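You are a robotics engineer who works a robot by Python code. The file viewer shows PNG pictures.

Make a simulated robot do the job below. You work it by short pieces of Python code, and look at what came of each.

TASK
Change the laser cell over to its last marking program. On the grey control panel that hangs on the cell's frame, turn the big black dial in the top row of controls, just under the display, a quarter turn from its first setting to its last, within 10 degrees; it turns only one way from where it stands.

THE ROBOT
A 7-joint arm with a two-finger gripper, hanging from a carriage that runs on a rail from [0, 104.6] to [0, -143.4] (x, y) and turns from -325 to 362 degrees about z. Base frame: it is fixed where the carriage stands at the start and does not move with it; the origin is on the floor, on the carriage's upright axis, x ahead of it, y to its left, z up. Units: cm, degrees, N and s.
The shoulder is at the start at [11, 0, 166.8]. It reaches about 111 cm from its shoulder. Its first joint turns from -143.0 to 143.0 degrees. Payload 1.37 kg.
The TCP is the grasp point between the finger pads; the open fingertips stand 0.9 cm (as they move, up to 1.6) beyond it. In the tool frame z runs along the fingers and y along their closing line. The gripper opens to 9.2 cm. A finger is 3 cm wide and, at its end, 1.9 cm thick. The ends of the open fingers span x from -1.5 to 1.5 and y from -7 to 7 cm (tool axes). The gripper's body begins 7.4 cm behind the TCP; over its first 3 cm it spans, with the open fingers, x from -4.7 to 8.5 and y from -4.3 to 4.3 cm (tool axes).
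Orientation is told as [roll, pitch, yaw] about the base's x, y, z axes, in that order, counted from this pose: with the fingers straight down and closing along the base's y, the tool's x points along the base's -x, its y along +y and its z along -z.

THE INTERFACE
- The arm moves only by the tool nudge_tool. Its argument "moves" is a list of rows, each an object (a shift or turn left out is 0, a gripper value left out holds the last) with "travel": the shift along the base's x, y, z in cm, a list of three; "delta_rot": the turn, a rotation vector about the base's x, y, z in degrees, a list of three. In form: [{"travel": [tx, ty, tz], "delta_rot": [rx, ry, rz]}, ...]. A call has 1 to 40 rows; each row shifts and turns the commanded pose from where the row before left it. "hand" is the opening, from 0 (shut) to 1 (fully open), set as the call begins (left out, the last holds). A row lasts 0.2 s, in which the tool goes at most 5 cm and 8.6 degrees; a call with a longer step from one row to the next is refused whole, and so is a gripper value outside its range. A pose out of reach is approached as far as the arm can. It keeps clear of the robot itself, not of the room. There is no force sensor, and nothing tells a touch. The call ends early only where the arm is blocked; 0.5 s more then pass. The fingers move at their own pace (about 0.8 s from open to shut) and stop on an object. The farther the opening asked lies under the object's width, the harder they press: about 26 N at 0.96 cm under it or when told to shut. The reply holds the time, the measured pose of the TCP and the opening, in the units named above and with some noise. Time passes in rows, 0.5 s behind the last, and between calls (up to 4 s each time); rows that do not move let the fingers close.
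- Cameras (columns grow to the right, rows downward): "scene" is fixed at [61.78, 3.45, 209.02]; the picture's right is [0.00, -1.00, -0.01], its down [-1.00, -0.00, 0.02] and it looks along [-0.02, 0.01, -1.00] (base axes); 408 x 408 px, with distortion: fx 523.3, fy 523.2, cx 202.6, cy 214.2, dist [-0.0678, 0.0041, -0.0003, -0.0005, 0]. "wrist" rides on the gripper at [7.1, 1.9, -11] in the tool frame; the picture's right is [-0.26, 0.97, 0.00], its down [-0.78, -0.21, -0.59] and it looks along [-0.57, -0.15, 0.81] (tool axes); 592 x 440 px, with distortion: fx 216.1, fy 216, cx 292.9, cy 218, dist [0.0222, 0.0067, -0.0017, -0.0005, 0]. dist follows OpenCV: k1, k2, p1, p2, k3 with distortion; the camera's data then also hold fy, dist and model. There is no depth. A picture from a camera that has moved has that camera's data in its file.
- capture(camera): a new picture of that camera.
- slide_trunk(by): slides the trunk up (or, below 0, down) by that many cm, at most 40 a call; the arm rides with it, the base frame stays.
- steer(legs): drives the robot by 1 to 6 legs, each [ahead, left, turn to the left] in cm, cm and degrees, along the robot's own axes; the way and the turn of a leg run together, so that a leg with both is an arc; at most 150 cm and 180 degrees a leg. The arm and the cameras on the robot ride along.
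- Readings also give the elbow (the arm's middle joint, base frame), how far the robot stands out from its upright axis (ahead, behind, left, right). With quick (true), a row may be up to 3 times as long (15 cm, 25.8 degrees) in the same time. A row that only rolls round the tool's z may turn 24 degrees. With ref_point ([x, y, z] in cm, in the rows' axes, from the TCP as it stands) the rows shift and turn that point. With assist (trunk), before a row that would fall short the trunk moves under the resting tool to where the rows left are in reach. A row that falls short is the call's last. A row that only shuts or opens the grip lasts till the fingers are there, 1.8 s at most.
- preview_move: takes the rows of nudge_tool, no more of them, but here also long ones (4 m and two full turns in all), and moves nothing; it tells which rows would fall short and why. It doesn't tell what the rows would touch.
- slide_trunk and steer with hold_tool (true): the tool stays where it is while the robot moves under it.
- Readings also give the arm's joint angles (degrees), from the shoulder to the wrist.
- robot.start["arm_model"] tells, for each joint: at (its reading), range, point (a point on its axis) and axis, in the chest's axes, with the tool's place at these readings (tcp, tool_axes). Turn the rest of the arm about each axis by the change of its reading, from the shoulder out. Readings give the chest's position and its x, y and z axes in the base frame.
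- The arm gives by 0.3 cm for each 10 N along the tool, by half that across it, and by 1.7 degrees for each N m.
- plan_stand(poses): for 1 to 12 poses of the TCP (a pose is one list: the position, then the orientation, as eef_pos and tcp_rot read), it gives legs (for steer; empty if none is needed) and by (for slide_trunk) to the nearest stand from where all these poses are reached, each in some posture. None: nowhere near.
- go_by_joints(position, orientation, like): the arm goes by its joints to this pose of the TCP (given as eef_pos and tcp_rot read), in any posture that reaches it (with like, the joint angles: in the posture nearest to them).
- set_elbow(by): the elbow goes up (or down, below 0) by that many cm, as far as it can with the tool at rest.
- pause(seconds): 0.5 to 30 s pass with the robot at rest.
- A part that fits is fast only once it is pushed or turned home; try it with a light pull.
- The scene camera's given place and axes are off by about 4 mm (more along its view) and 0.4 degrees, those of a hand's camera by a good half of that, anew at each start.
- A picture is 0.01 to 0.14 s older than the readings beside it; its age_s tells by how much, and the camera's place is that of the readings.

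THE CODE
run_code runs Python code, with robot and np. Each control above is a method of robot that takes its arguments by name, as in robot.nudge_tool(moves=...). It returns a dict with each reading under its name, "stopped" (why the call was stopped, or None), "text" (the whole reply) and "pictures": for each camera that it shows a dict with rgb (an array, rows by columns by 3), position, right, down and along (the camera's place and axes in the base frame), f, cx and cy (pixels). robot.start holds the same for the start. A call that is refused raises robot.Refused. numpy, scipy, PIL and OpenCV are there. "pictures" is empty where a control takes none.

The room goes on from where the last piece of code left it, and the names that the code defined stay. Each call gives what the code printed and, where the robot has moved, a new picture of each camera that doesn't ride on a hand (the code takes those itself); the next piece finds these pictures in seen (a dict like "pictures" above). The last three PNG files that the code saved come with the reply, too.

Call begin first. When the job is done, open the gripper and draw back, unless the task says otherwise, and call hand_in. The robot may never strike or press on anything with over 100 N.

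Request:
begin()

```text
The code runs in /workdir/runs/start0.
time: 0.0
eef_pos: [46.85, 47.15, 100.04]
tcp_rot: [0.0, -0.2, 0.0]
opening: 9.18
joint angles: [-8.7, 13.4, -29.4, 8.9, -40.8, -31.1, 52.8]
elbow: [33.02, 29.46, 129.66]
trunk travel left (down, up): [-50.0, 8.1]
robot x, y, heading: [0.2, 0.28, -0.1]
stands out: [53.5, 14.0, 54.4, 10.0]
chest position: [0.11, -0.08, 158.32]
chest axes: [[1.0, 0.0, 0.0], [0.0, 1.0, 0.0], [0.0, 0.0, 1.0]]
at 0 s; pictures: scene
```

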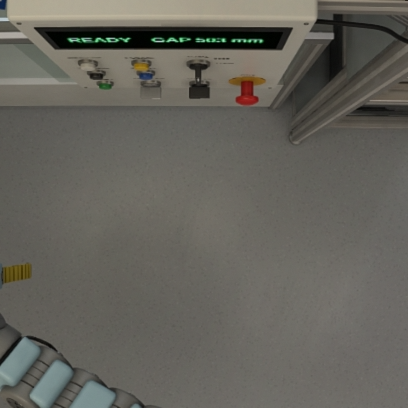

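```python
from PIL import Image
import cv2
print({k:v for k,v in robot.start.items() if k not in('pictures','text')})
p=robot.start['pictures']['scene']
im=Image.fromarray(p['rgb']); im.crop((0,0,340,140)).resize((1360,560),Image.BICUBIC).save('a.png')
r=robot.capture(camera='wrist')
w=r['pictures']['wrist']
print({k:v for k,v in w.items() if k!='rgb'})
Image.fromarray(w['rgb']).save('b.png')
```

```text
{'stopped': None, 'time': 0.0, 'eef_pos': [46.85, 47.15, 100.04], 'tcp_rot': [0.0, -0.2, 0.0], 'opening': 9.18, 'joint angles': [-8.7, 13.4, -29.4, 8.9, -40.8, -31.1, 52.8], 'elbow': [33.02, 29.46, 129.66], 'trunk travel left (down, up)': [-50.0, 8.1], 'robot x, y, heading': [0.2, 0.28, -0.1], 'stands out': [53.5, 14.0, 54.4, 10.0], 'chest position': [0.11, -0.08, 158.32], 'chest axes': [[1.0, 0.0, 0.0], [0.0, 1.0, 0.0], [0.0, 0.0, 1.0]], 'arm_model': {'at': [-8.67, 13.45, -29.42, 8.93, -40.84, -31.09, 52.77], 'range': [[-141.0, 141.0], [-24.0, 37.0], [-36.0, 36.0], [-17.0, 37.0], [-164.0, 164.0], [-39.0, 39.0], [-172.0, 172.0]], 'point': [[11.0, 0.0, 8.5], [15.62, 0.7, -12.71], [23.28, 5.26, -22.43], [33.24, 29.4, -28.71], [37.36, 34.82, -28.32], [46.83, 47.27, -36.98], [46.83, 47.27, -42.98]], 'axis': [[0.0, 0.0, -1.0], [0.4522, -2.9657, 0.0], [-1.507, -0.2298, -1.2946], [2.5023, -1.712, -2.6091], [0.6039, 0.795, 0.0575], [2.3888, -1.8148, 0.0023], [0.001, 0.0, -1.0]], 'slides': [False, False, False, False, False, False, False], 'tcp': [46.85, 47.27, -58.28], 'tool_axes': [[-1.0, -0.0002, -0.001], [-0.0002, 1.0, 0.0], [0.001, 0.0, -1.0]]}}
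{'position': array([ 39.61,  49.31, 111.03]), 'right': array([0.2611, 0.9653, 0.0021]), 'down': array([ 0.7784, -0.2118,  0.591 ]), 'along': array([ 0.571 , -0.1527, -0.8067]), 'f': 216.1, 'cx': 292.9, 'cy': 218.0, 'fy': 216.0, 'dist': array([ 0.0222,  0.0067, -0.0017, -0.0005,  0.    ]), 'model': 'radial', 'age_s': 0.021}
at 0 s; pictures: a.png, b.png
```

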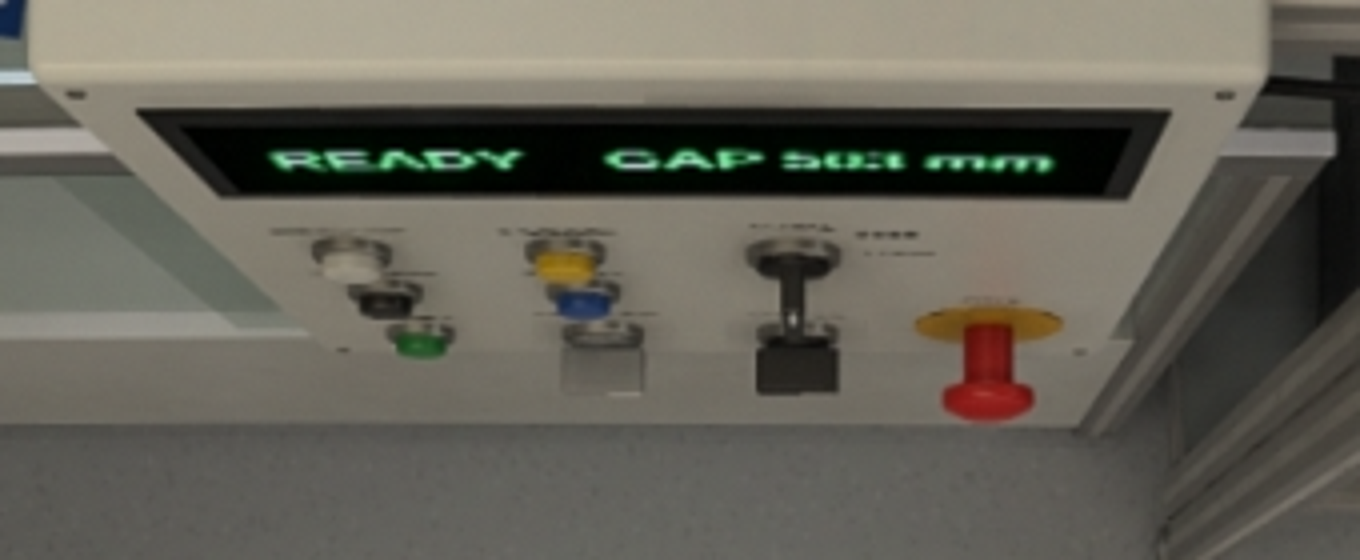

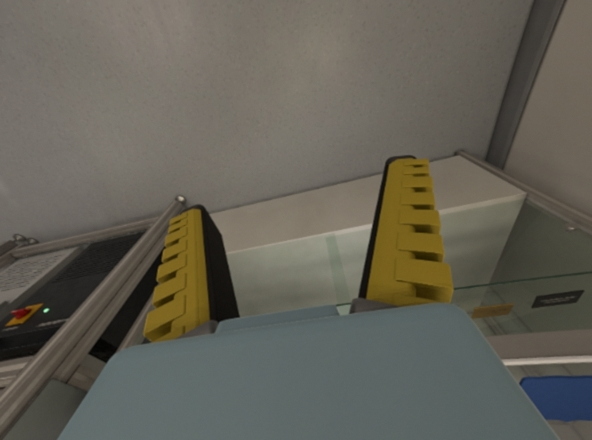

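```python
from scipy.spatial.transform import Rotation as Rot
R0=np.diag([-1.,1,-1])
def Rt(rpy): return Rot.from_euler('xyz',rpy,degrees=True).as_matrix()@R0
def rpy(R): return Rot.from_matrix(R@R0).as_euler('xyz',degrees=True)
def show(r):
    for k in ['stopped','time','eef_pos','tcp_rot','opening','joint angles','elbow','trunk travel left (down, up)','robot x, y, heading']:
        print(k,r.get(k))
print(r['text'])
pv=robot.preview_move(moves=[{'travel':[0,-20,15],'delta_rot':[0,-90,0]}])
print(pv['text'])
for pose in ([50,10,115,0,-90,0],[80,5,120,0,-90,0],[80,5,135,0,-90,0]):
    print(robot.plan_stand(poses=[pose])['text'])
```

```text
taken
every row is in reach
legs: []
by: 0.0
legs: []
by: 0.0
legs: []
by: 0.0
at 0 s; pictures: scene
```

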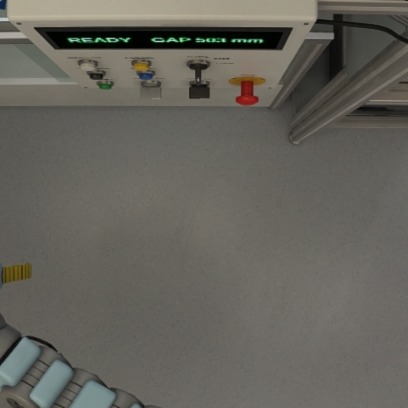

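```python
state={'r':robot.start}
def rows(travel,rot,step=3.0,astep=6.0):
    travel=np.array(travel,float);rot=np.array(rot,float)
    n=int(max(1,np.ceil(np.linalg.norm(travel)/step),np.ceil(np.linalg.norm(rot)/astep)))
    return [{'travel':(travel/n).tolist(),'delta_rot':(rot/n).tolist()} for _ in range(n)]
def mv(travel=(0,0,0),rot=(0,0,0),step=3.0,astep=6.0,**kw):
    r=robot.nudge_tool(moves=rows(travel,rot,step,astep),**kw); state['r']=r; show(r); return r
shots={}
def snap(name,scale=2):
    r=robot.capture(camera='wrist'); w=r['pictures']['wrist']; shots[name]=w
    w['tcp']=r.get('eef_pos'); w['rot']=r.get('tcp_rot')
    Image.fromarray(w['rgb']).resize((592*scale,440*scale),Image.BICUBIC).save(name+'.png')
    return w
r=mv([3,-25,15],[0,-90,0])
print(r['text'])
w=snap('w1'); print({k:v for k,v in w.items() if k!='rgb'})
```

```text
stopped None
time 3.6
eef_pos [49.89, 22.26, 115.05]
tcp_rot [141.0, -89.8, -140.6]
opening 9.18
joint angles [-58.7, -5.9, -7.7, 29.3, -98.2, -17.3, 79.4]
elbow [8.51, 6.43, 112.11]
trunk travel left (down, up) [-50.0, 8.1]
robot x, y, heading [0.2, 0.28, -0.1]
time: 3.6
eef_pos: [49.89, 22.26, 115.05]
tcp_rot: [141.0, -89.8, -140.6]
opening: 9.18
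joint angles: [-58.7, -5.9, -7.7, 29.3, -98.2, -17.3, 79.4]
elbow: [8.51, 6.43, 112.11]
joints allow a turn about the tool's z of: [90.0, -280.0]
trunk travel left (down, up): [-50.0, 8.1]
robot x, y, heading: [0.2, 0.28, -0.1]
stands out: [51.1, 14.0, 29.4, 14.1]
chest position: [0.01, -0.03, 158.36]
chest axes: [[1.0, 0.0, 0.0], [0.0, 1.0, 0.0001], [0.0, -0.0001, 1.0]]
{'position': array([ 38.8 ,  24.22, 107.7 ]), 'right': array([-0.006 ,  0.9641,  0.2657]), 'down': array([-0.5905, -0.2179,  0.7771]), 'along': array([ 0.807 , -0.1522,  0.5706]), 'f': 216.1, 'cx': 292.9, 'cy': 218.0, 'fy': 216.0, 'dist': array([ 0.0222,  0.0067, -0.0017, -0.0005,  0.    ]), 'model': 'radial', 'age_s': 0.038, 'tcp': None, 'rot': None}
at 4 s; pictures: scene, w1.png
```

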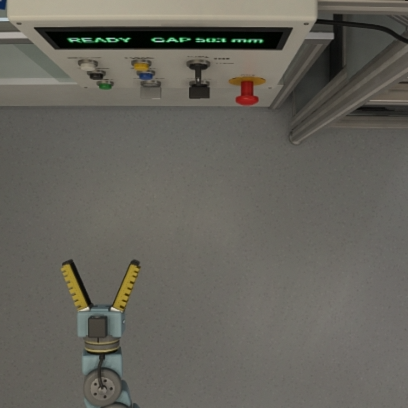

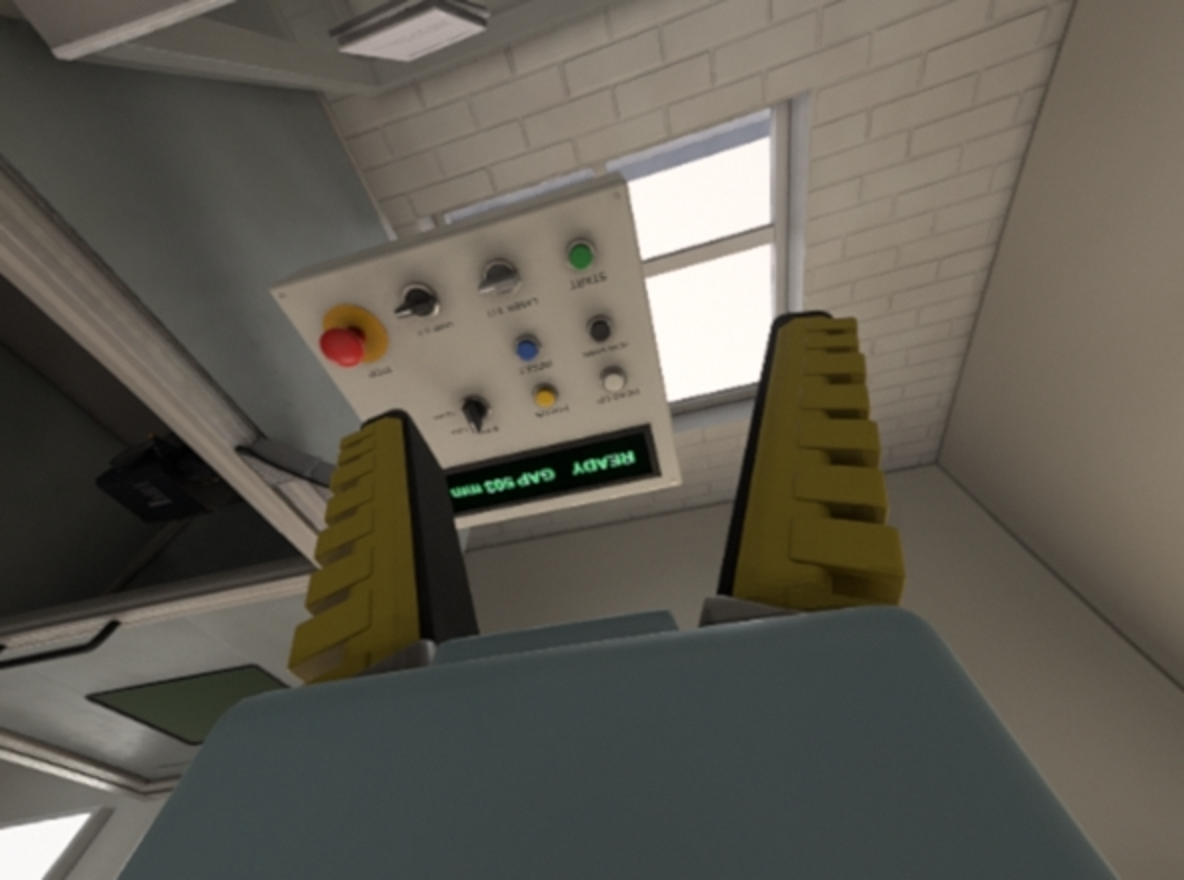

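```python
def ray(p,uv):
    K=np.array([[p['f'],0,p['cx']],[0,p.get('fy',p['f']),p['cy']],[0,0,1]])
    n=cv2.undistortPoints(np.array([[uv]],float),K,np.array(p.get('dist',np.zeros(5)),float))[0,0]
    d=n[0]*np.array(p['right'])+n[1]*np.array(p['down'])+np.array(p['along'])
    return np.array(p['position'],float),d/np.linalg.norm(d)
def tri(obs):
    A=np.zeros((3,3));b=np.zeros(3);rs=[ray(p,uv) for p,uv in obs]
    for o,d in rs:
        M=np.eye(3)-np.outer(d,d);A+=M;b+=M@o
    X=np.linalg.solve(A,b)
    return X.round(2),[round(float(np.linalg.norm(np.cross(X-o,d))),2) for o,d in rs]
def proj(p,X):
    K=np.array([[p['f'],0,p['cx']],[0,p.get('fy',p['f']),p['cy']],[0,0,1]])
    Rm=np.array([p['right'],p['down'],p['along']]);X=np.atleast_2d(np.array(X,float))
    c=(X-np.array(p['position']))@Rm.T
    return cv2.projectPoints(c,np.zeros(3),np.zeros(3),K,np.array(p.get('dist',np.zeros(5)),float))[0][:,0]
S=seen['scene'];w=shots['w1']
for n,a,b in [('dial',(793,257),(474,411)),('screw bl',(343,350),(617,195)),('screw br',(1079,352),(282,295)),('screw tl',(75,95),(672,481)),('green',(421,347),(580,255)),('estop',(988,402),(340,347)),('yellow',(565,270),(545,397))]:
    print(n,tri([(S,(a[0]/4-.5,a[1]/4-.5)),(w,(b[0]/2-.5,b[1]/2-.5))]))
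```

```text
dial (array([ 82.18,   4.5 , 131.05]), [0.31, 0.31])
screw bl (array([ 82.71,  25.61, 113.83]), [0.01, 0.01])
screw br (array([ 82.41,  -8.14, 113.61]), [0.26, 0.26])
screw tl (array([ 82.54,  25.23, 148.93]), [0.1, 0.1])
green (array([ 81.98,  21.2 , 117.59]), [0.1, 0.1])
estop (array([ 79.08,  -3.62, 118.94]), [0.29, 0.29])
yellow (array([ 81.77,  13.13, 131.29]), [0.13, 0.13])
at 4 s; pictures: none, as the robot has not moved
```

```python
def goto(pos,R=None,step=3.0,astep=6.0,**kw):
    r=state['r'];t=np.array(pos,float)-np.array(r['eef_pos'])
    rot=(0,0,0) if R is None else Rot.from_matrix(R@Rt(r['tcp_rot']).T).as_rotvec(degrees=True)
    return mv(t,rot,step,astep,**kw)
print(robot.preview_move(moves=[{'travel':[16,-17.7,16]},{'travel':[15,0,0]},{'delta_rot':[90,0,0]}])['text'])
print(robot.preview_move(moves=[{'travel':[16,-17.7,16]},{'delta_rot':[-180,0,0]},{'travel':[15,0,0]},{'delta_rot':[90,0,0]}])['text'])
r=mv([15,-17.7,16]);print(r['text'])
w=snap('w2')
```

```text
every row is in reach
every row is in reach
stopped None
time 6.0
eef_pos [64.84, 4.73, 131.04]
tcp_rot [94.0, -89.8, -93.8]
opening 9.18
joint angles [-9.2, -3.2, 10.7, 36.3, -15.3, -16.9, 31.4]
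elbow [23.35, -4.01, 117.6]
trunk travel left (down, up) [-50.0, 8.1]
robot x, y, heading [0.2, 0.28, -0.1]
time: 6.0
eef_pos: [64.84, 4.73, 131.04]
tcp_rot: [94.0, -89.8, -93.8]
opening: 9.18
joint angles: [-9.2, -3.2, 10.7, 36.3, -15.3, -16.9, 31.4]
elbow: [23.35, -4.01, 117.6]
joints allow a turn about the tool's z of: [230.0, -230.0]
trunk travel left (down, up): [-50.0, 8.1]
robot x, y, heading: [0.2, 0.28, -0.1]
stands out: [66.1, 14.0, 11.7, 13.3]
chest position: [0.01, -0.03, 158.37]
chest axes: [[1.0, 0.0, 0.0], [0.0, 1.0, 0.0], [0.0, 0.0, 1.0]]
at 6 s; pictures: scene, w2.png
```

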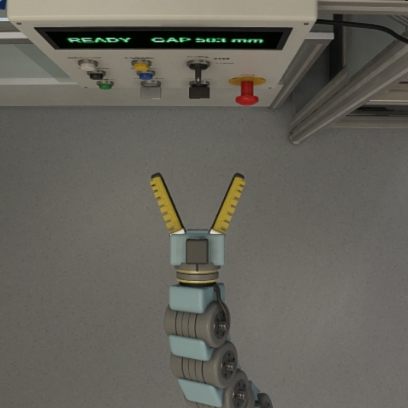

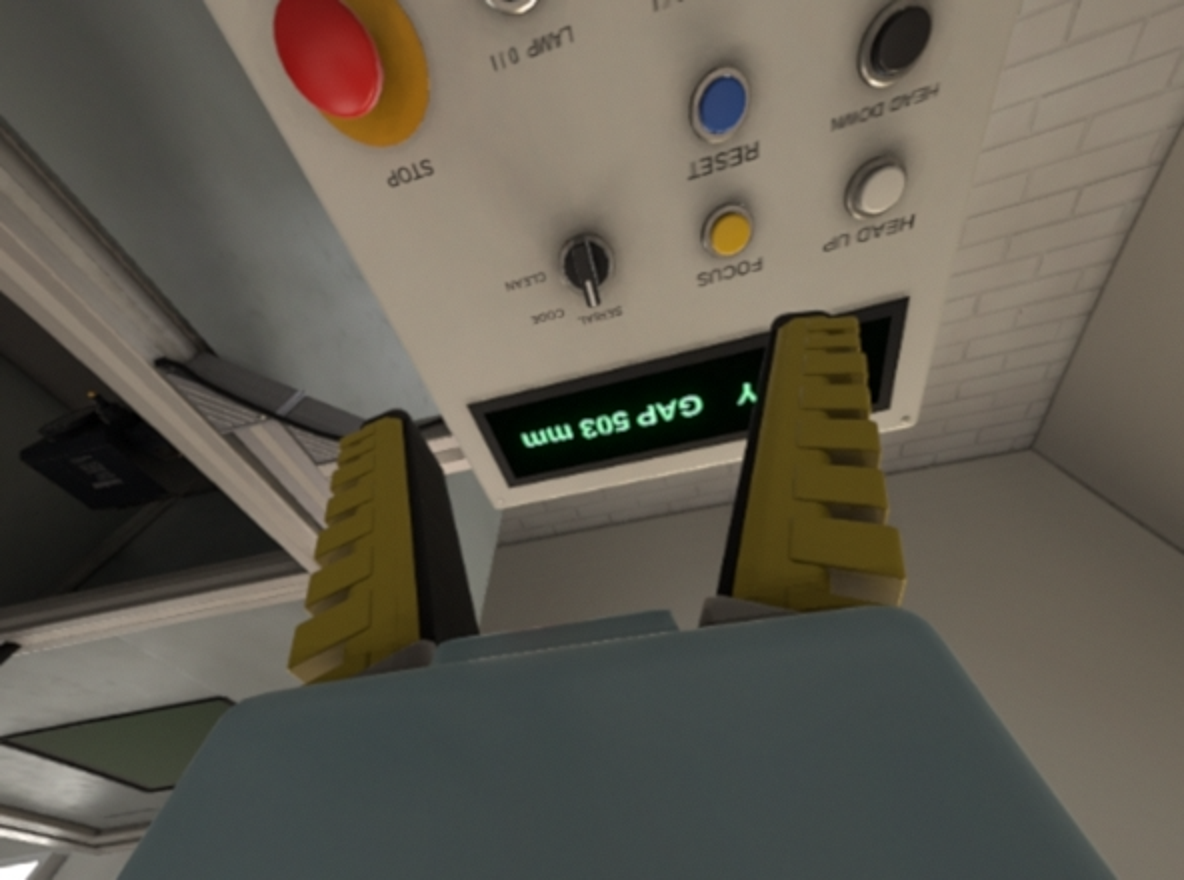

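```python
RG=Rt([0,-90,0])
def crop(name,X,half=45,s=8,out=None):
    w=shots[name];u,v=proj(w,X)[0];u0=int(round(u))-half;v0=int(round(v))-half
    im=Image.fromarray(w['rgb']).crop((u0,v0,u0+2*half,v0+2*half)).resize((2*half*s,2*half*s),Image.BICUBIC)
    im.save(out or name+'c.png');print(name,'origin',u0,v0,'scale',s);return u0,v0
D=[81.5,4.5,131]
goto([74,4.5,131],RG);snap('w3')
goto([74,10.5,135],RG);snap('w4')
goto([74,-3,135],RG);snap('w5')
for n in ['w3','w4','w5']: crop(n,D,50,8)
```

```text
stopped None
time 7.3
eef_pos [74.06, 4.36, 131.09]
tcp_rot [-87.5, -89.8, 87.3]
opening 9.18
joint angles [-11.5, 1.6, 10.7, 31.6, -12.9, -15.2, 30.4]
elbow [31.44, -3.03, 118.83]
trunk travel left (down, up) [-50.0, 8.1]
robot x, y, heading [0.2, 0.28, -0.1]
stopped None
time 8.4
eef_pos [74.0, 10.44, 134.81]
tcp_rot [59.2, -89.9, -59.4]
opening 9.18
joint angles [-20.0, 3.1, 9.6, 32.3, -19.3, -18.8, 31.0]
elbow [33.87, 1.85, 120.31]
trunk travel left (down, up) [-50.0, 8.1]
robot x, y, heading [0.2, 0.28, -0.1]
stopped None
time 9.8
eef_pos [73.94, -2.99, 135.23]
tcp_rot [173.0, -89.8, -172.8]
opening 9.18
joint angles [1.5, 2.6, 15.6, 33.0, 7.3, -15.9, 26.2]
elbow [31.67, -9.85, 121.66]
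trunk travel left (down, up) [-50.0, 8.1]
robot x, y, heading [0.2, 0.28, -0.1]
w3 origin 246 112 scale 8
w4 origin 163 86 scale 8
w5 origin 328 31 scale 8
at 10 s; pictures: scene, w3c.png, w4c.png, w5c.png
```

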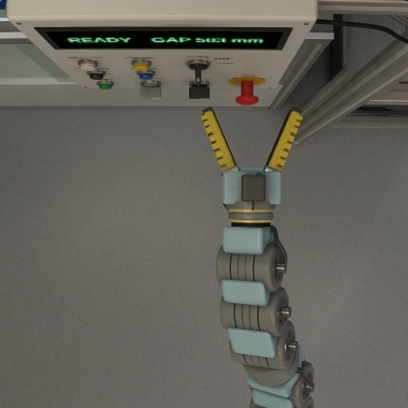

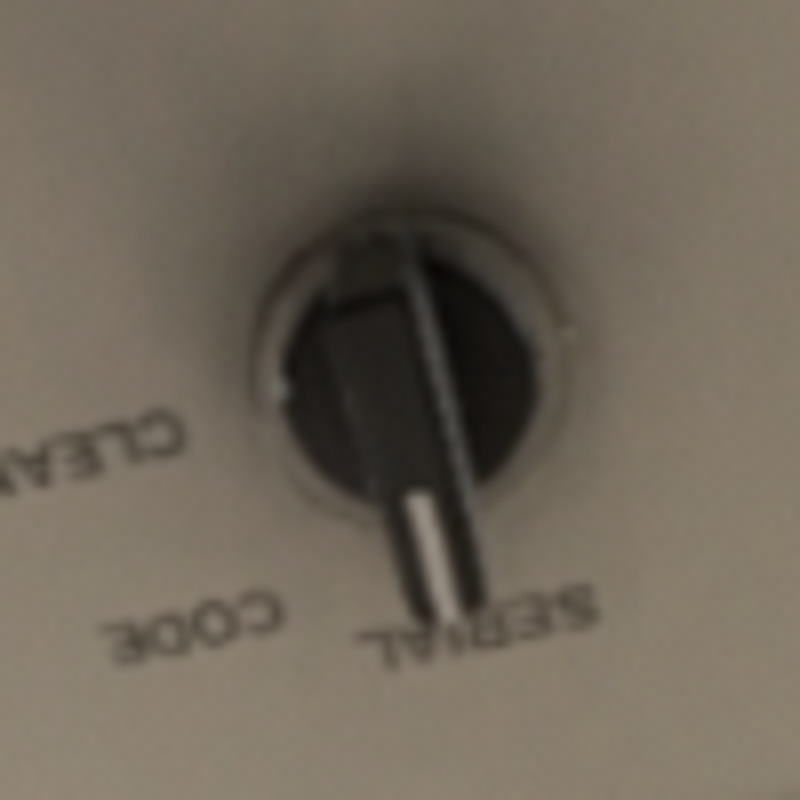

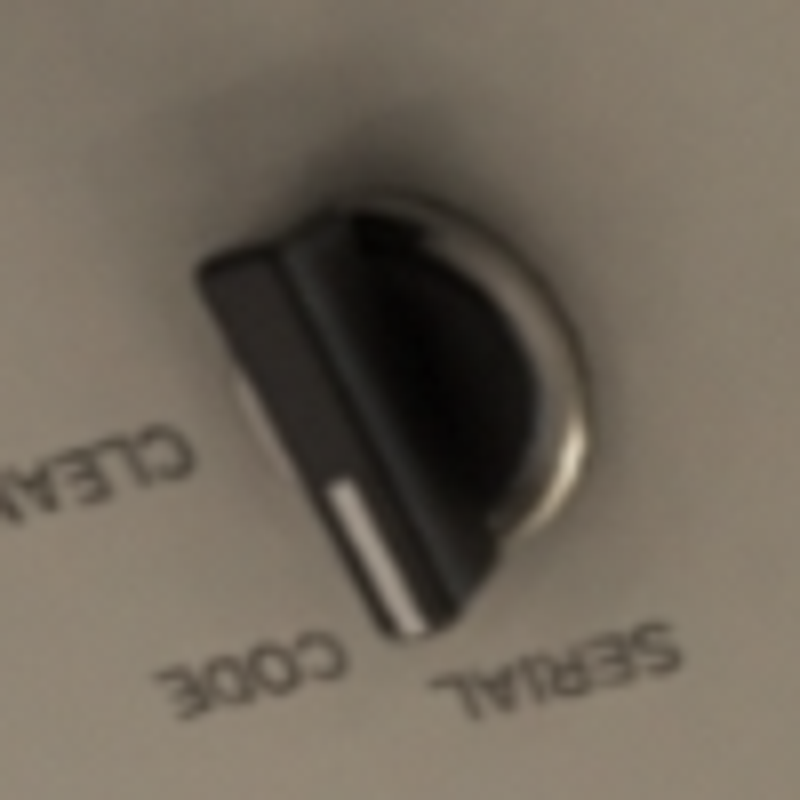

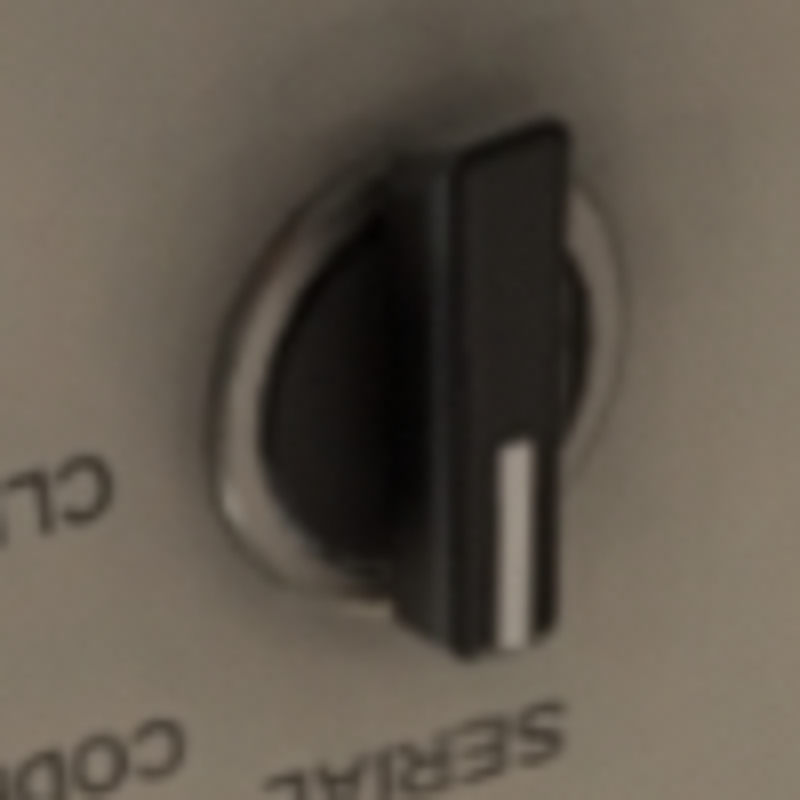

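```python
org={'w3':(246,112),'w4':(163,86),'w5':(328,31)}
def P(n,u,v,s=8): return (shots[n],(org[n][0]+(u+.5)/s-.5,org[n][1]+(v+.5)/s-.5))
print('stripe in',tri([P('w3',418,493),P('w4',340,484),P('w5',516,441)]))
print('stripe out',tri([P('w3',447,622),P('w4',413,634),P('w5',513,648)]))
print('handle bottom',tri([P('w3',362,305),P('w4',238,260),P('w5',510,140)]))
print('C of CODE',tri([P('w3',265,612),P('w4',325,655),P('w5',160,748)]))
print('C of CLEAN',tri([P('w3',165,432),P('w4',172,450),P('w5',88,488)]))
print('S of SERIAL',tri([P('w3',580,607),P('w4',660,648),P('w5',542,733)]))
def onplane(p,uv,x):
    o,d=ray(p,uv);return o+d*(x-o[0])/d[0]
def rect(name,x,cy,cz,half=5,res=80,out=None):
    w=shots[name];n=int(2*half*res)
    ys=cy+half-(np.arange(n)+.5)/res; zs=cz+half-(np.arange(n)+.5)/res
    Y,Z=np.meshgrid(ys,zs);X=np.stack([np.full(Y.size,x),Y.ravel(),Z.ravel()],1)
    uv=proj(w,X).reshape(n,n,2).astype(np.float32)
    im=cv2.remap(w['rgb'],uv[...,0],uv[...,1],cv2.INTER_CUBIC)
    im=(255*(im/255.)**0.65).astype(np.uint8)
    for k in range(-int(half),int(half)+1):
        c=int((half+k)*res)
        col=(255,0,0) if k==0 else (0,160,255)
        for j in range(-int(half),int(half)+1):
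            cv2.drawMarker(im,(c,int((half+j)*res)),col if j==0 else (0,160,255),cv2.MARKER_CROSS,8,1)
    if out: Image.fromarray(im).save(out)
    return im
Image.fromarray(np.hstack([rect(n,82.6,4.5,131,4,60) for n in ['w3','w4','w5']])).save('r.png')
```

```text
stripe in (array([ 79.11,   4.62, 131.07]), [0.03, 0.02, 0.02])
stripe out (array([ 79.07,   4.58, 132.57]), [0.05, 0.01, 0.05])
handle bottom (array([ 79.34,   4.59, 129.16]), [0.07, 0.03, 0.04])
C of CODE (array([ 81.92,   2.12, 133.38]), [0.03, 0.01, 0.03])
C of CLEAN (array([ 81.94,   1.7 , 130.87]), [0.06, 0.0, 0.05])
S of SERIAL (array([ 81.91,   5.9 , 134.3 ]), [0.03, 0.01, 0.03])
at 10 s; pictures: r.png
```

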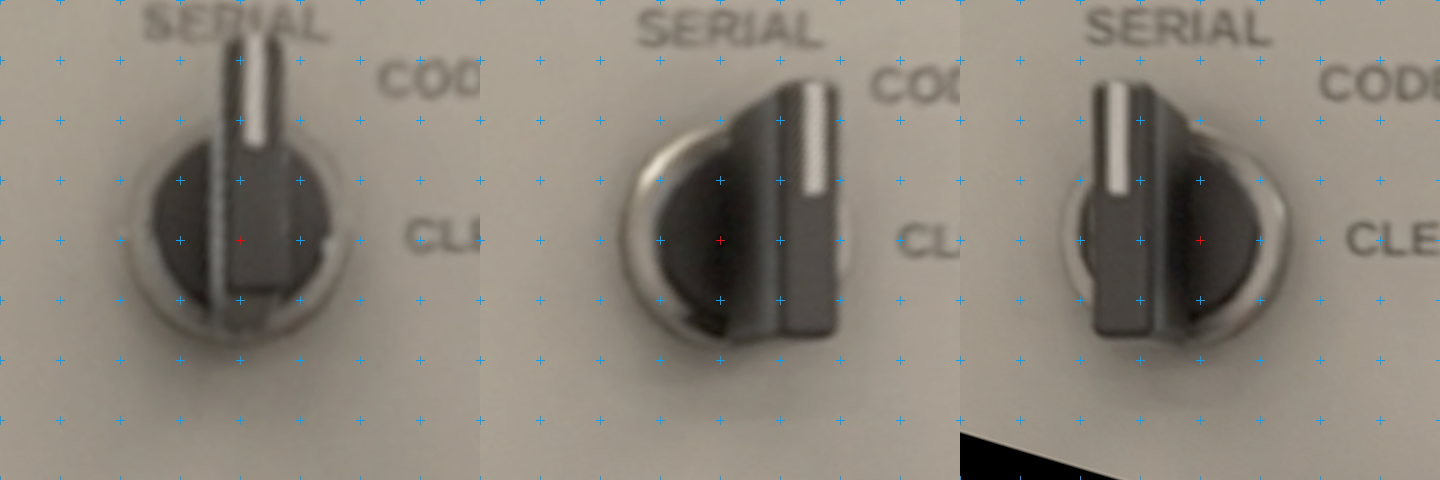

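```python
def RX(a): return Rot.from_rotvec([a,0,0],degrees=True).as_matrix()@RG
goto([73,4.6,130.9],RG,hand=0.3);snap('w6')
goto([73,4.6,130.9],RX(90),astep=12);snap('w7')
goto([73,4.6,130.9],RX(170),astep=12);snap('w8')
goto([73,4.6,130.9],RX(80),astep=12)
goto([73,4.6,130.9],RX(0),astep=12)
goto([73,4.6,130.9],RX(-90),astep=12);snap('w9')
goto([73,4.6,130.9],RX(0),astep=12)
ns=['w6','w7','w8','w9']
Image.fromarray(np.vstack([np.hstack([rect(n,x,4.6,130.9,4,50) for n in ns]) for x in (79.1,81.92)])).save('r.png')
Image.fromarray(np.vstack([np.hstack([shots[n]['rgb'] for n in ns[:2]]),np.hstack([shots[n]['rgb'] for n in ns[2:]])])).save('q.png')
```

```text
stopped None
time 10.8
eef_pos [72.91, 4.68, 130.66]
tcp_rot [8.2, -89.9, -8.1]
opening 2.83
joint angles [-11.0, 1.1, 9.4, 32.1, -12.8, -15.3, 28.0]
elbow [30.45, -2.28, 117.78]
trunk travel left (down, up) [-50.0, 8.1]
robot x, y, heading [0.2, 0.28, -0.1]
stopped None
time 12.9
eef_pos [73.13, 4.54, 130.91]
tcp_rot [89.9, 0.1, -89.8]
opening 2.83
joint angles [0.4, 0.9, -22.6, 31.7, -2.4, -13.1, 46.9]
elbow [29.04, 13.23, 121.91]
trunk travel left (down, up) [-50.0, 8.1]
robot x, y, heading [0.2, 0.28, -0.1]
stopped None
time 14.7
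eef_pos [73.07, 4.57, 130.99]
tcp_rot [90.4, 80.0, -89.3]
opening 2.83
joint angles [4.3, 0.3, -33.1, 31.4, 1.8, -13.3, 102.4]
elbow [29.0, 16.1, 125.88]
trunk travel left (down, up) [-50.0, 8.1]
robot x, y, heading [0.2, 0.28, -0.1]
stopped None
time 16.6
eef_pos [72.86, 4.58, 130.96]
tcp_rot [90.2, -10.6, -90.4]
opening 2.83
joint angles [-7.9, 1.2, -0.4, 32.1, -12.3, -14.1, 87.6]
elbow [29.4, 2.95, 117.1]
trunk travel left (down, up) [-50.0, 8.1]
robot x, y, heading [0.2, 0.28, -0.1]
stopped None
time 18.5
eef_pos [73.08, 4.45, 130.85]
tcp_rot [78.4, -89.6, -78.4]
opening 2.83
joint angles [-18.0, 0.2, 30.3, 31.7, -10.3, -17.7, 68.2]
elbow [32.13, -10.56, 124.95]
trunk travel left (down, up) [-50.0, 8.1]
robot x, y, heading [0.2, 0.28, -0.1]
stopped None
time 20.7
eef_pos [72.94, 4.77, 130.86]
tcp_rot [-90.0, 0.0, 90.0]
opening 2.83
joint angles [-19.2, -0.1, 34.2, 31.7, -8.9, -18.3, -15.4]
elbow [32.16, -11.53, 126.43]
trunk travel left (down, up) [-50.0, 8.1]
robot x, y, heading [0.2, 0.28, -0.1]
stopped None
time 22.8
eef_pos [72.88, 4.49, 131.06]
tcp_rot [-157.6, -89.9, 157.8]
opening 2.83
joint angles [-7.1, 1.2, -0.9, 32.1, -10.3, -14.1, 5.7]
elbow [29.82, 3.06, 117.31]
trunk travel left (down, up) [-50.0, 8.1]
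robot x, y, heading [0.2, 0.28, -0.1]
at 23 s; pictures: scene, w9.png, r.png, q.png
```

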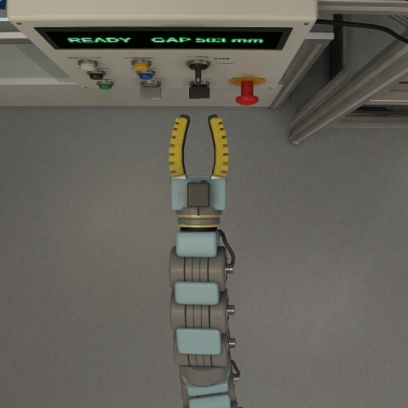

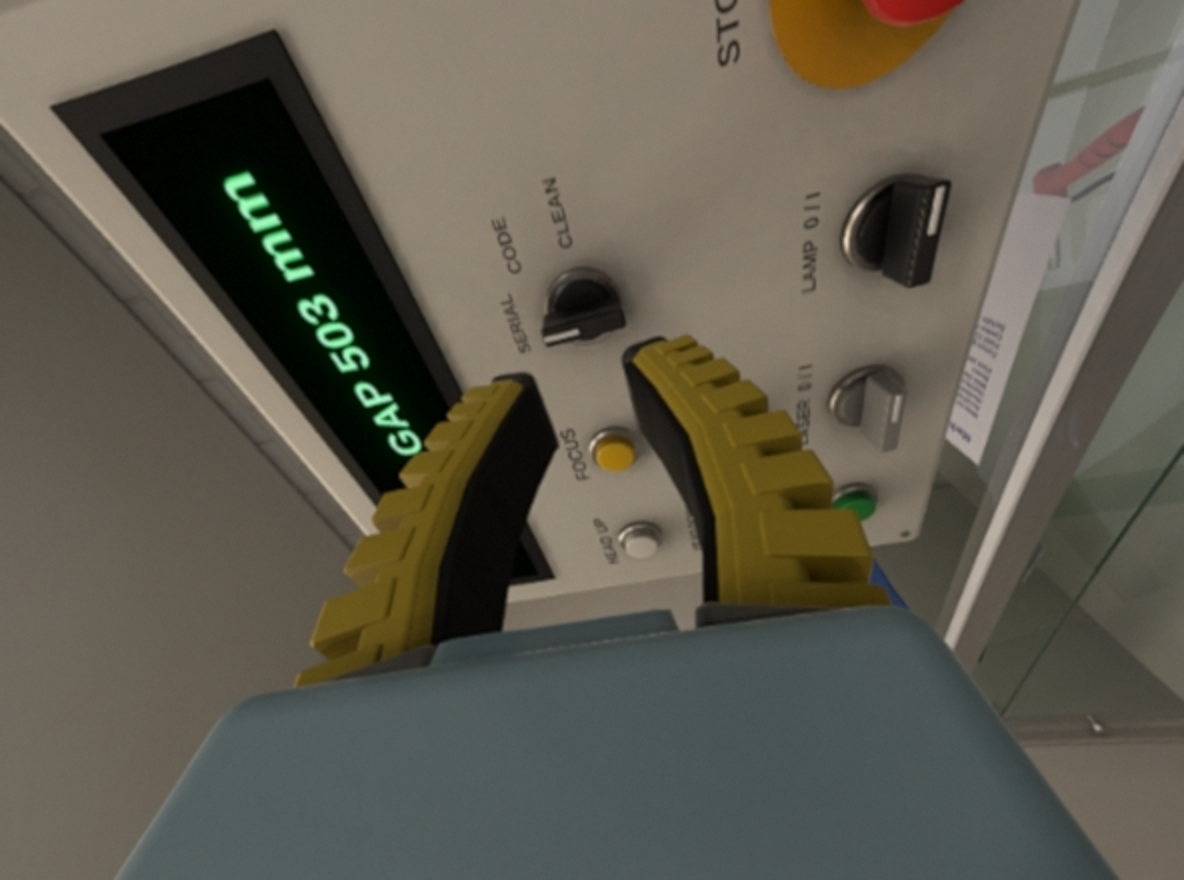

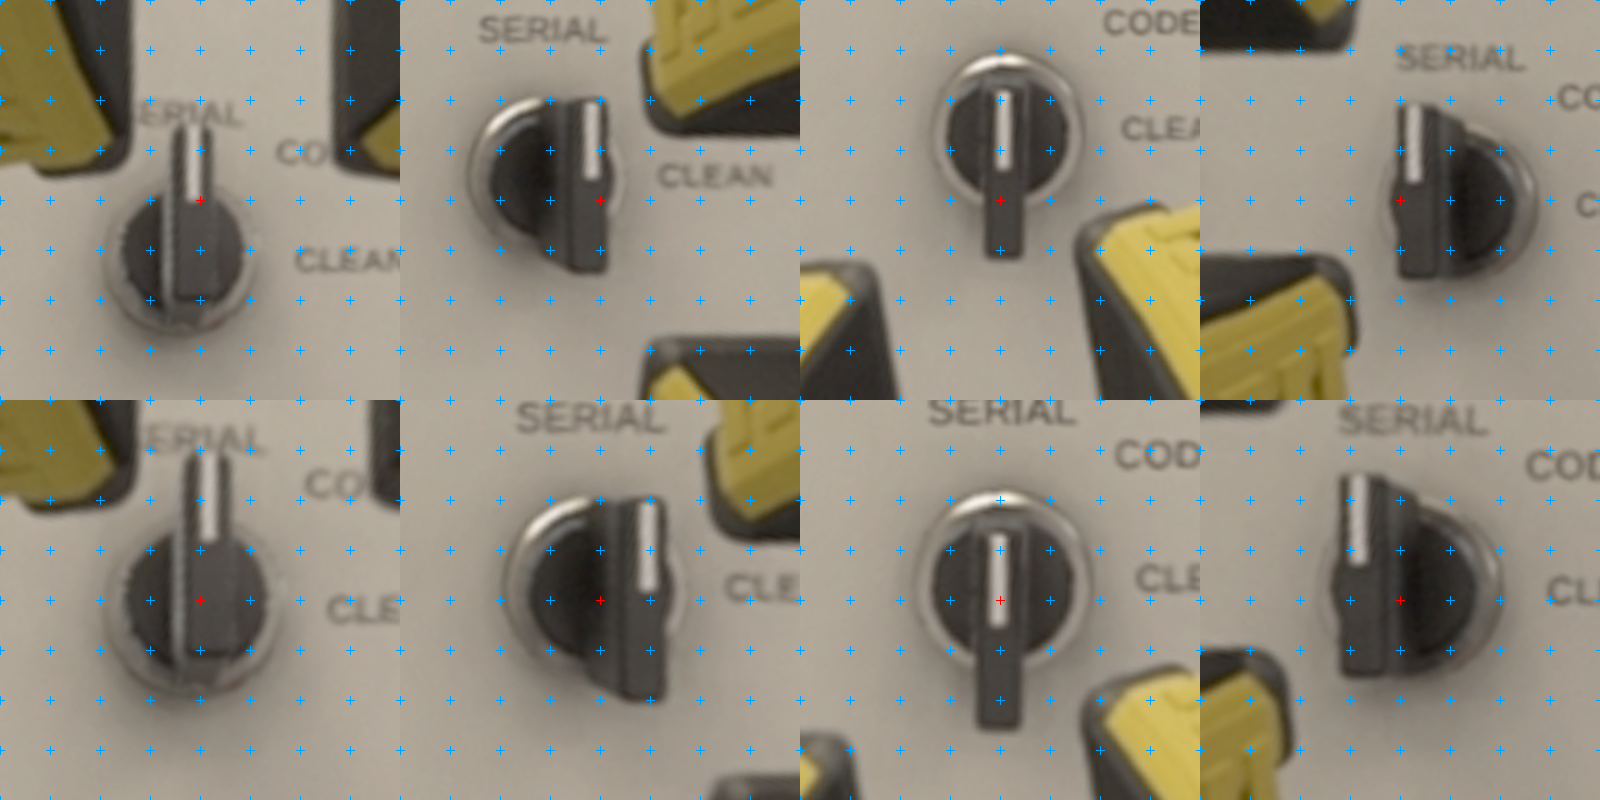

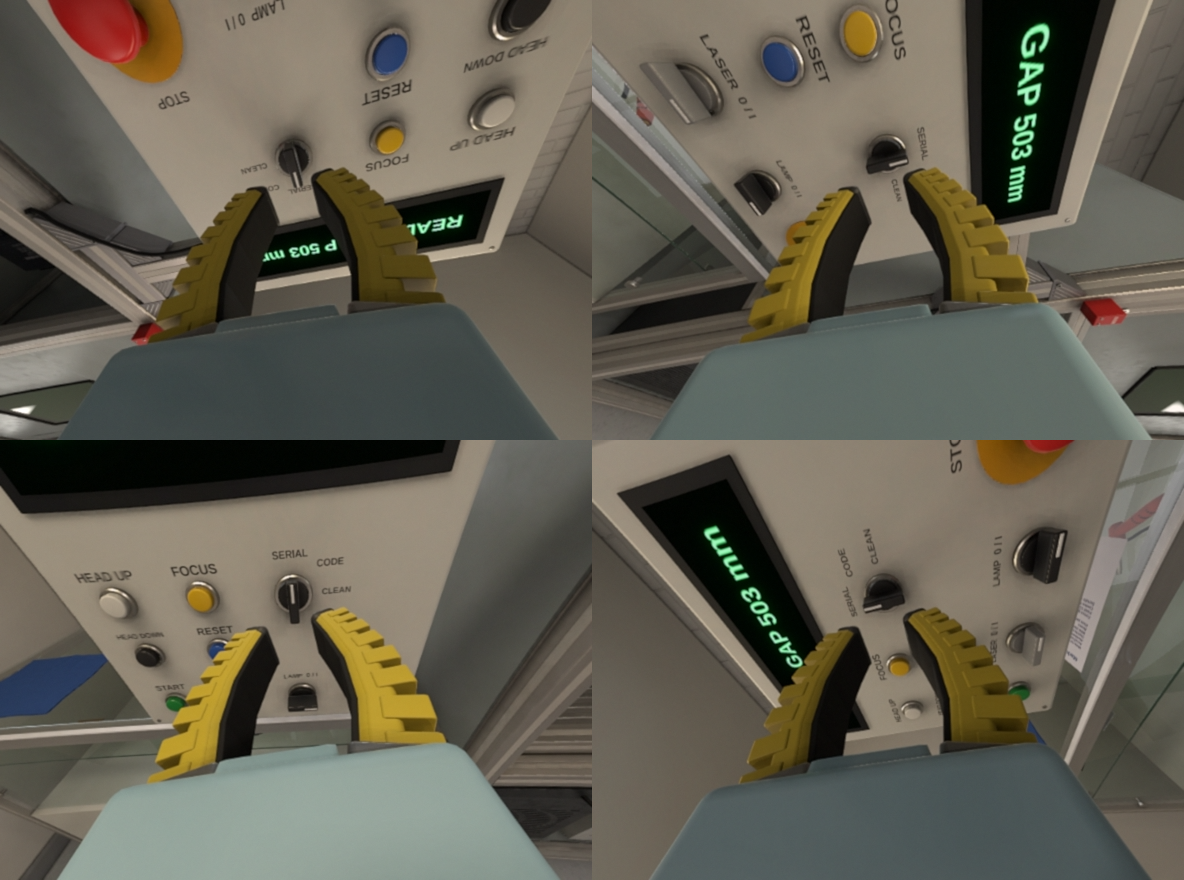

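```python
r=goto([76,4.58,131.05],RG,hand=0.3)
S=robot.capture(camera='scene')['pictures']['scene']
ims=[S['rgb'].astype(float)]+[robot.capture(camera='scene')['pictures']['scene']['rgb'].astype(float) for _ in range(3)]
a=np.mean(ims,0); a=(255*(a/255)**0.65).astype(np.uint8)
Image.fromarray(a).crop((158,50,238,130)).resize((960,960),Image.BICUBIC).save('s.png')
for X in ([79.1,4.58,132.75],[79.1,4.58,129.35],[81.92,4.58,131.05],[76,4.58,132.55],[77,4.58,132.55],[77.6,4.58,132.55]):
    print(X,(proj(S,X)[0]-[158,50]+.5)*12)
snap('w10')
```

```text
stopped None
time 23.7
eef_pos [76.09, 4.65, 130.9]
tcp_rot [108.6, -89.9, -108.8]
opening 2.83
joint angles [-6.7, 2.9, -1.5, 30.4, -11.3, -13.5, 5.8]
elbow [32.21, 3.62, 117.98]
trunk travel left (down, up) [-50.0, 8.1]
robot x, y, heading [0.2, 0.28, -0.1]
[79.1, 4.58, 132.75] [497.64938247 397.89678242]
[79.1, 4.58, 129.35] [501.63127084 458.68391197]
[81.92, 4.58, 131.05] [499.6625962 202.2976069]
[76, 4.58, 132.55] [497.91539328 656.11275721]
[77, 4.58, 132.55] [497.90839247 573.96913995]
[77.6, 4.58, 132.55] [497.90414858 524.70422975]
at 24 s; pictures: scene, s.png, w10.png
```

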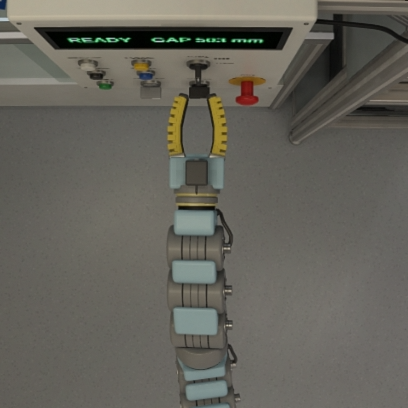

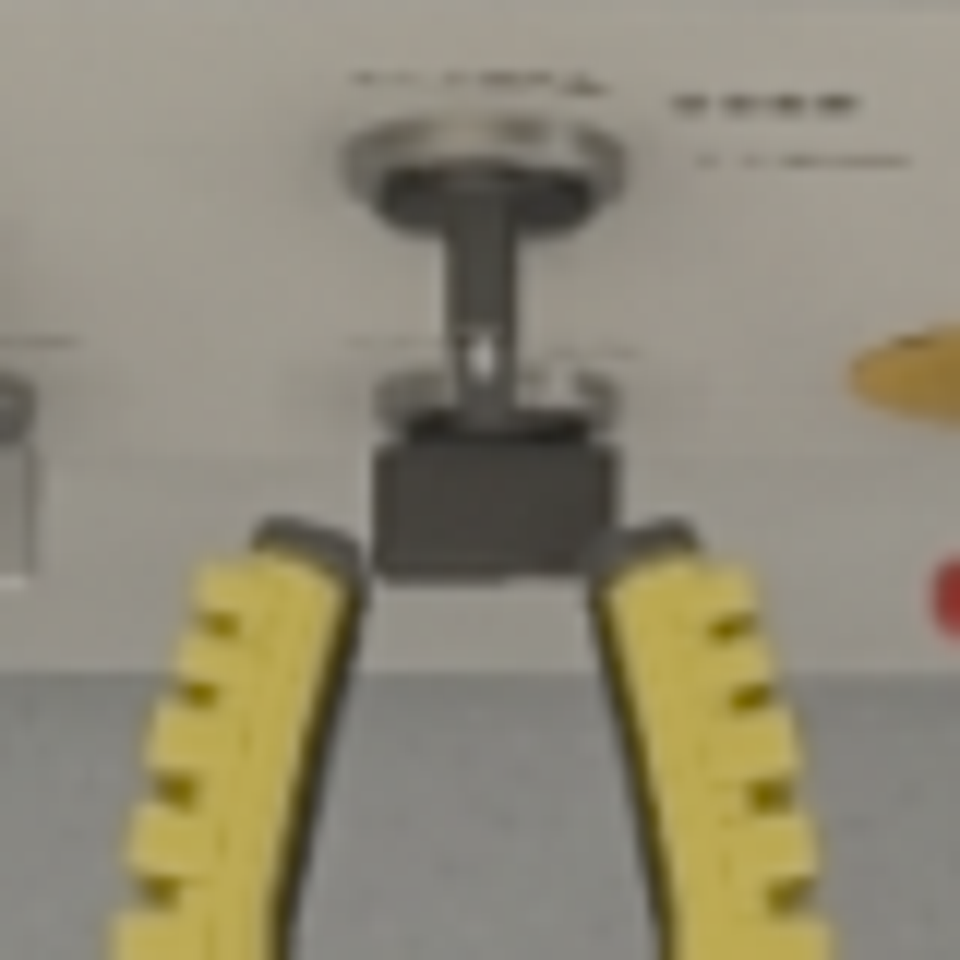

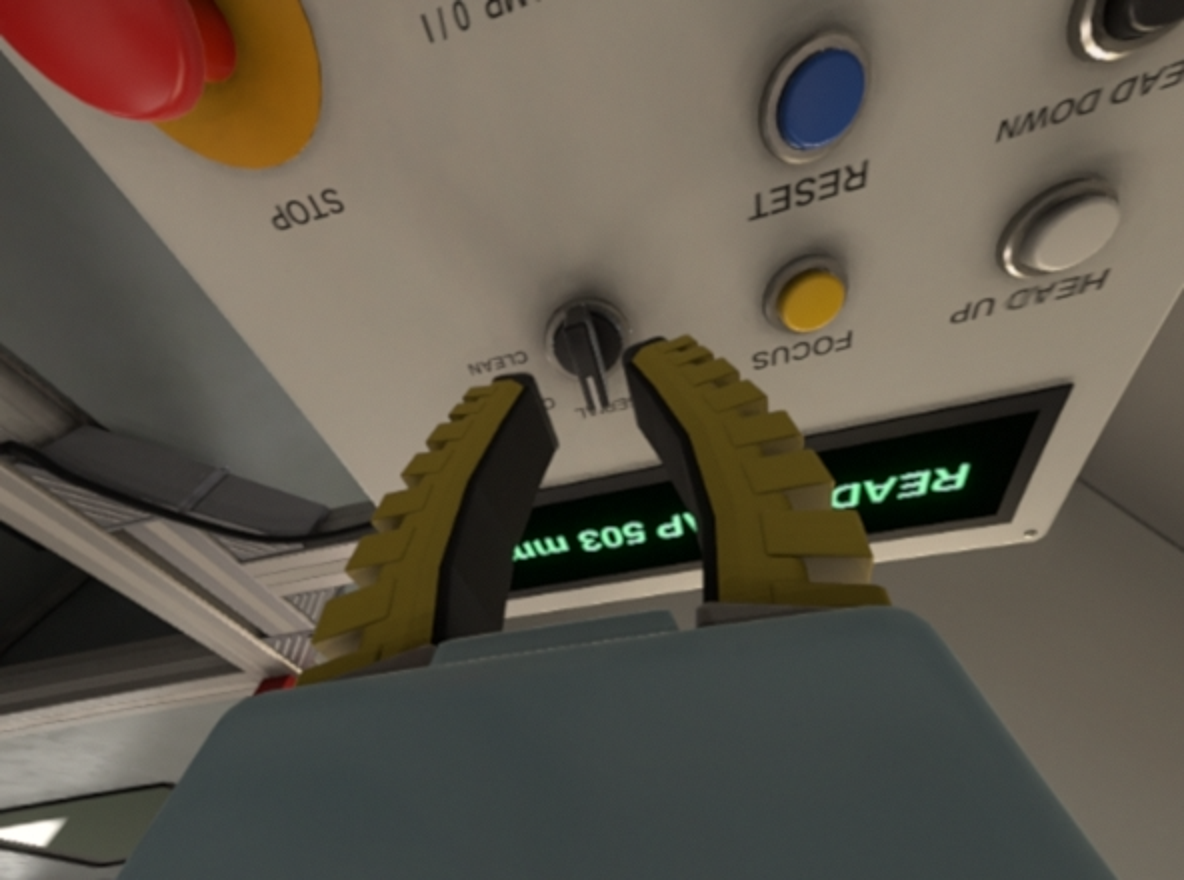

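```python
def scn(out='s.png'):
    ims=[robot.capture(camera='scene')['pictures']['scene']['rgb'].astype(float) for _ in range(4)]
    a=np.mean(ims,0); a=(255*(a/255)**0.65).astype(np.uint8)
    Image.fromarray(a).crop((158,50,238,130)).resize((960,960),Image.BICUBIC).save(out)
def avgpose(n=4):
    ps=[];Rs=[]
    for _ in range(n):
        r=robot.pause(seconds=0.5);ps.append(r['eef_pos']);Rs.append(Rt(r['tcp_rot'])@RG.T)
    state['r']=r
    p=np.mean(ps,0);rv=Rot.from_matrix(np.array(Rs)).mean().as_rotvec(degrees=True)
    print('avg',p.round(2),np.std(ps,0).round(2),rv.round(2));return p,rv
p,rv=avgpose()
mv(np.array([79.5,4.58,131.05])-p,-rv,step=0.6)
p,rv=avgpose()
scn();snap('w11')
```

```text
avg [ 76.11   4.69 130.98] [0.   0.   0.01] [ 0.07 -0.02 -0.1 ]
stopped None
time 27.4
eef_pos [79.45, 4.44, 130.99]
tcp_rot [120.7, -90.0, -120.9]
opening 2.83
joint angles [-5.8, 4.7, -1.3, 28.4, -10.7, -12.6, 6.0]
elbow [35.06, 3.2, 118.68]
trunk travel left (down, up) [-50.0, 8.1]
robot x, y, heading [0.2, 0.28, -0.1]
avg [ 79.5    4.44 130.98] [0.   0.   0.01] [ 0.07 -0.02 -0.12]
at 29 s; pictures: scene, s.png, w11.png
```

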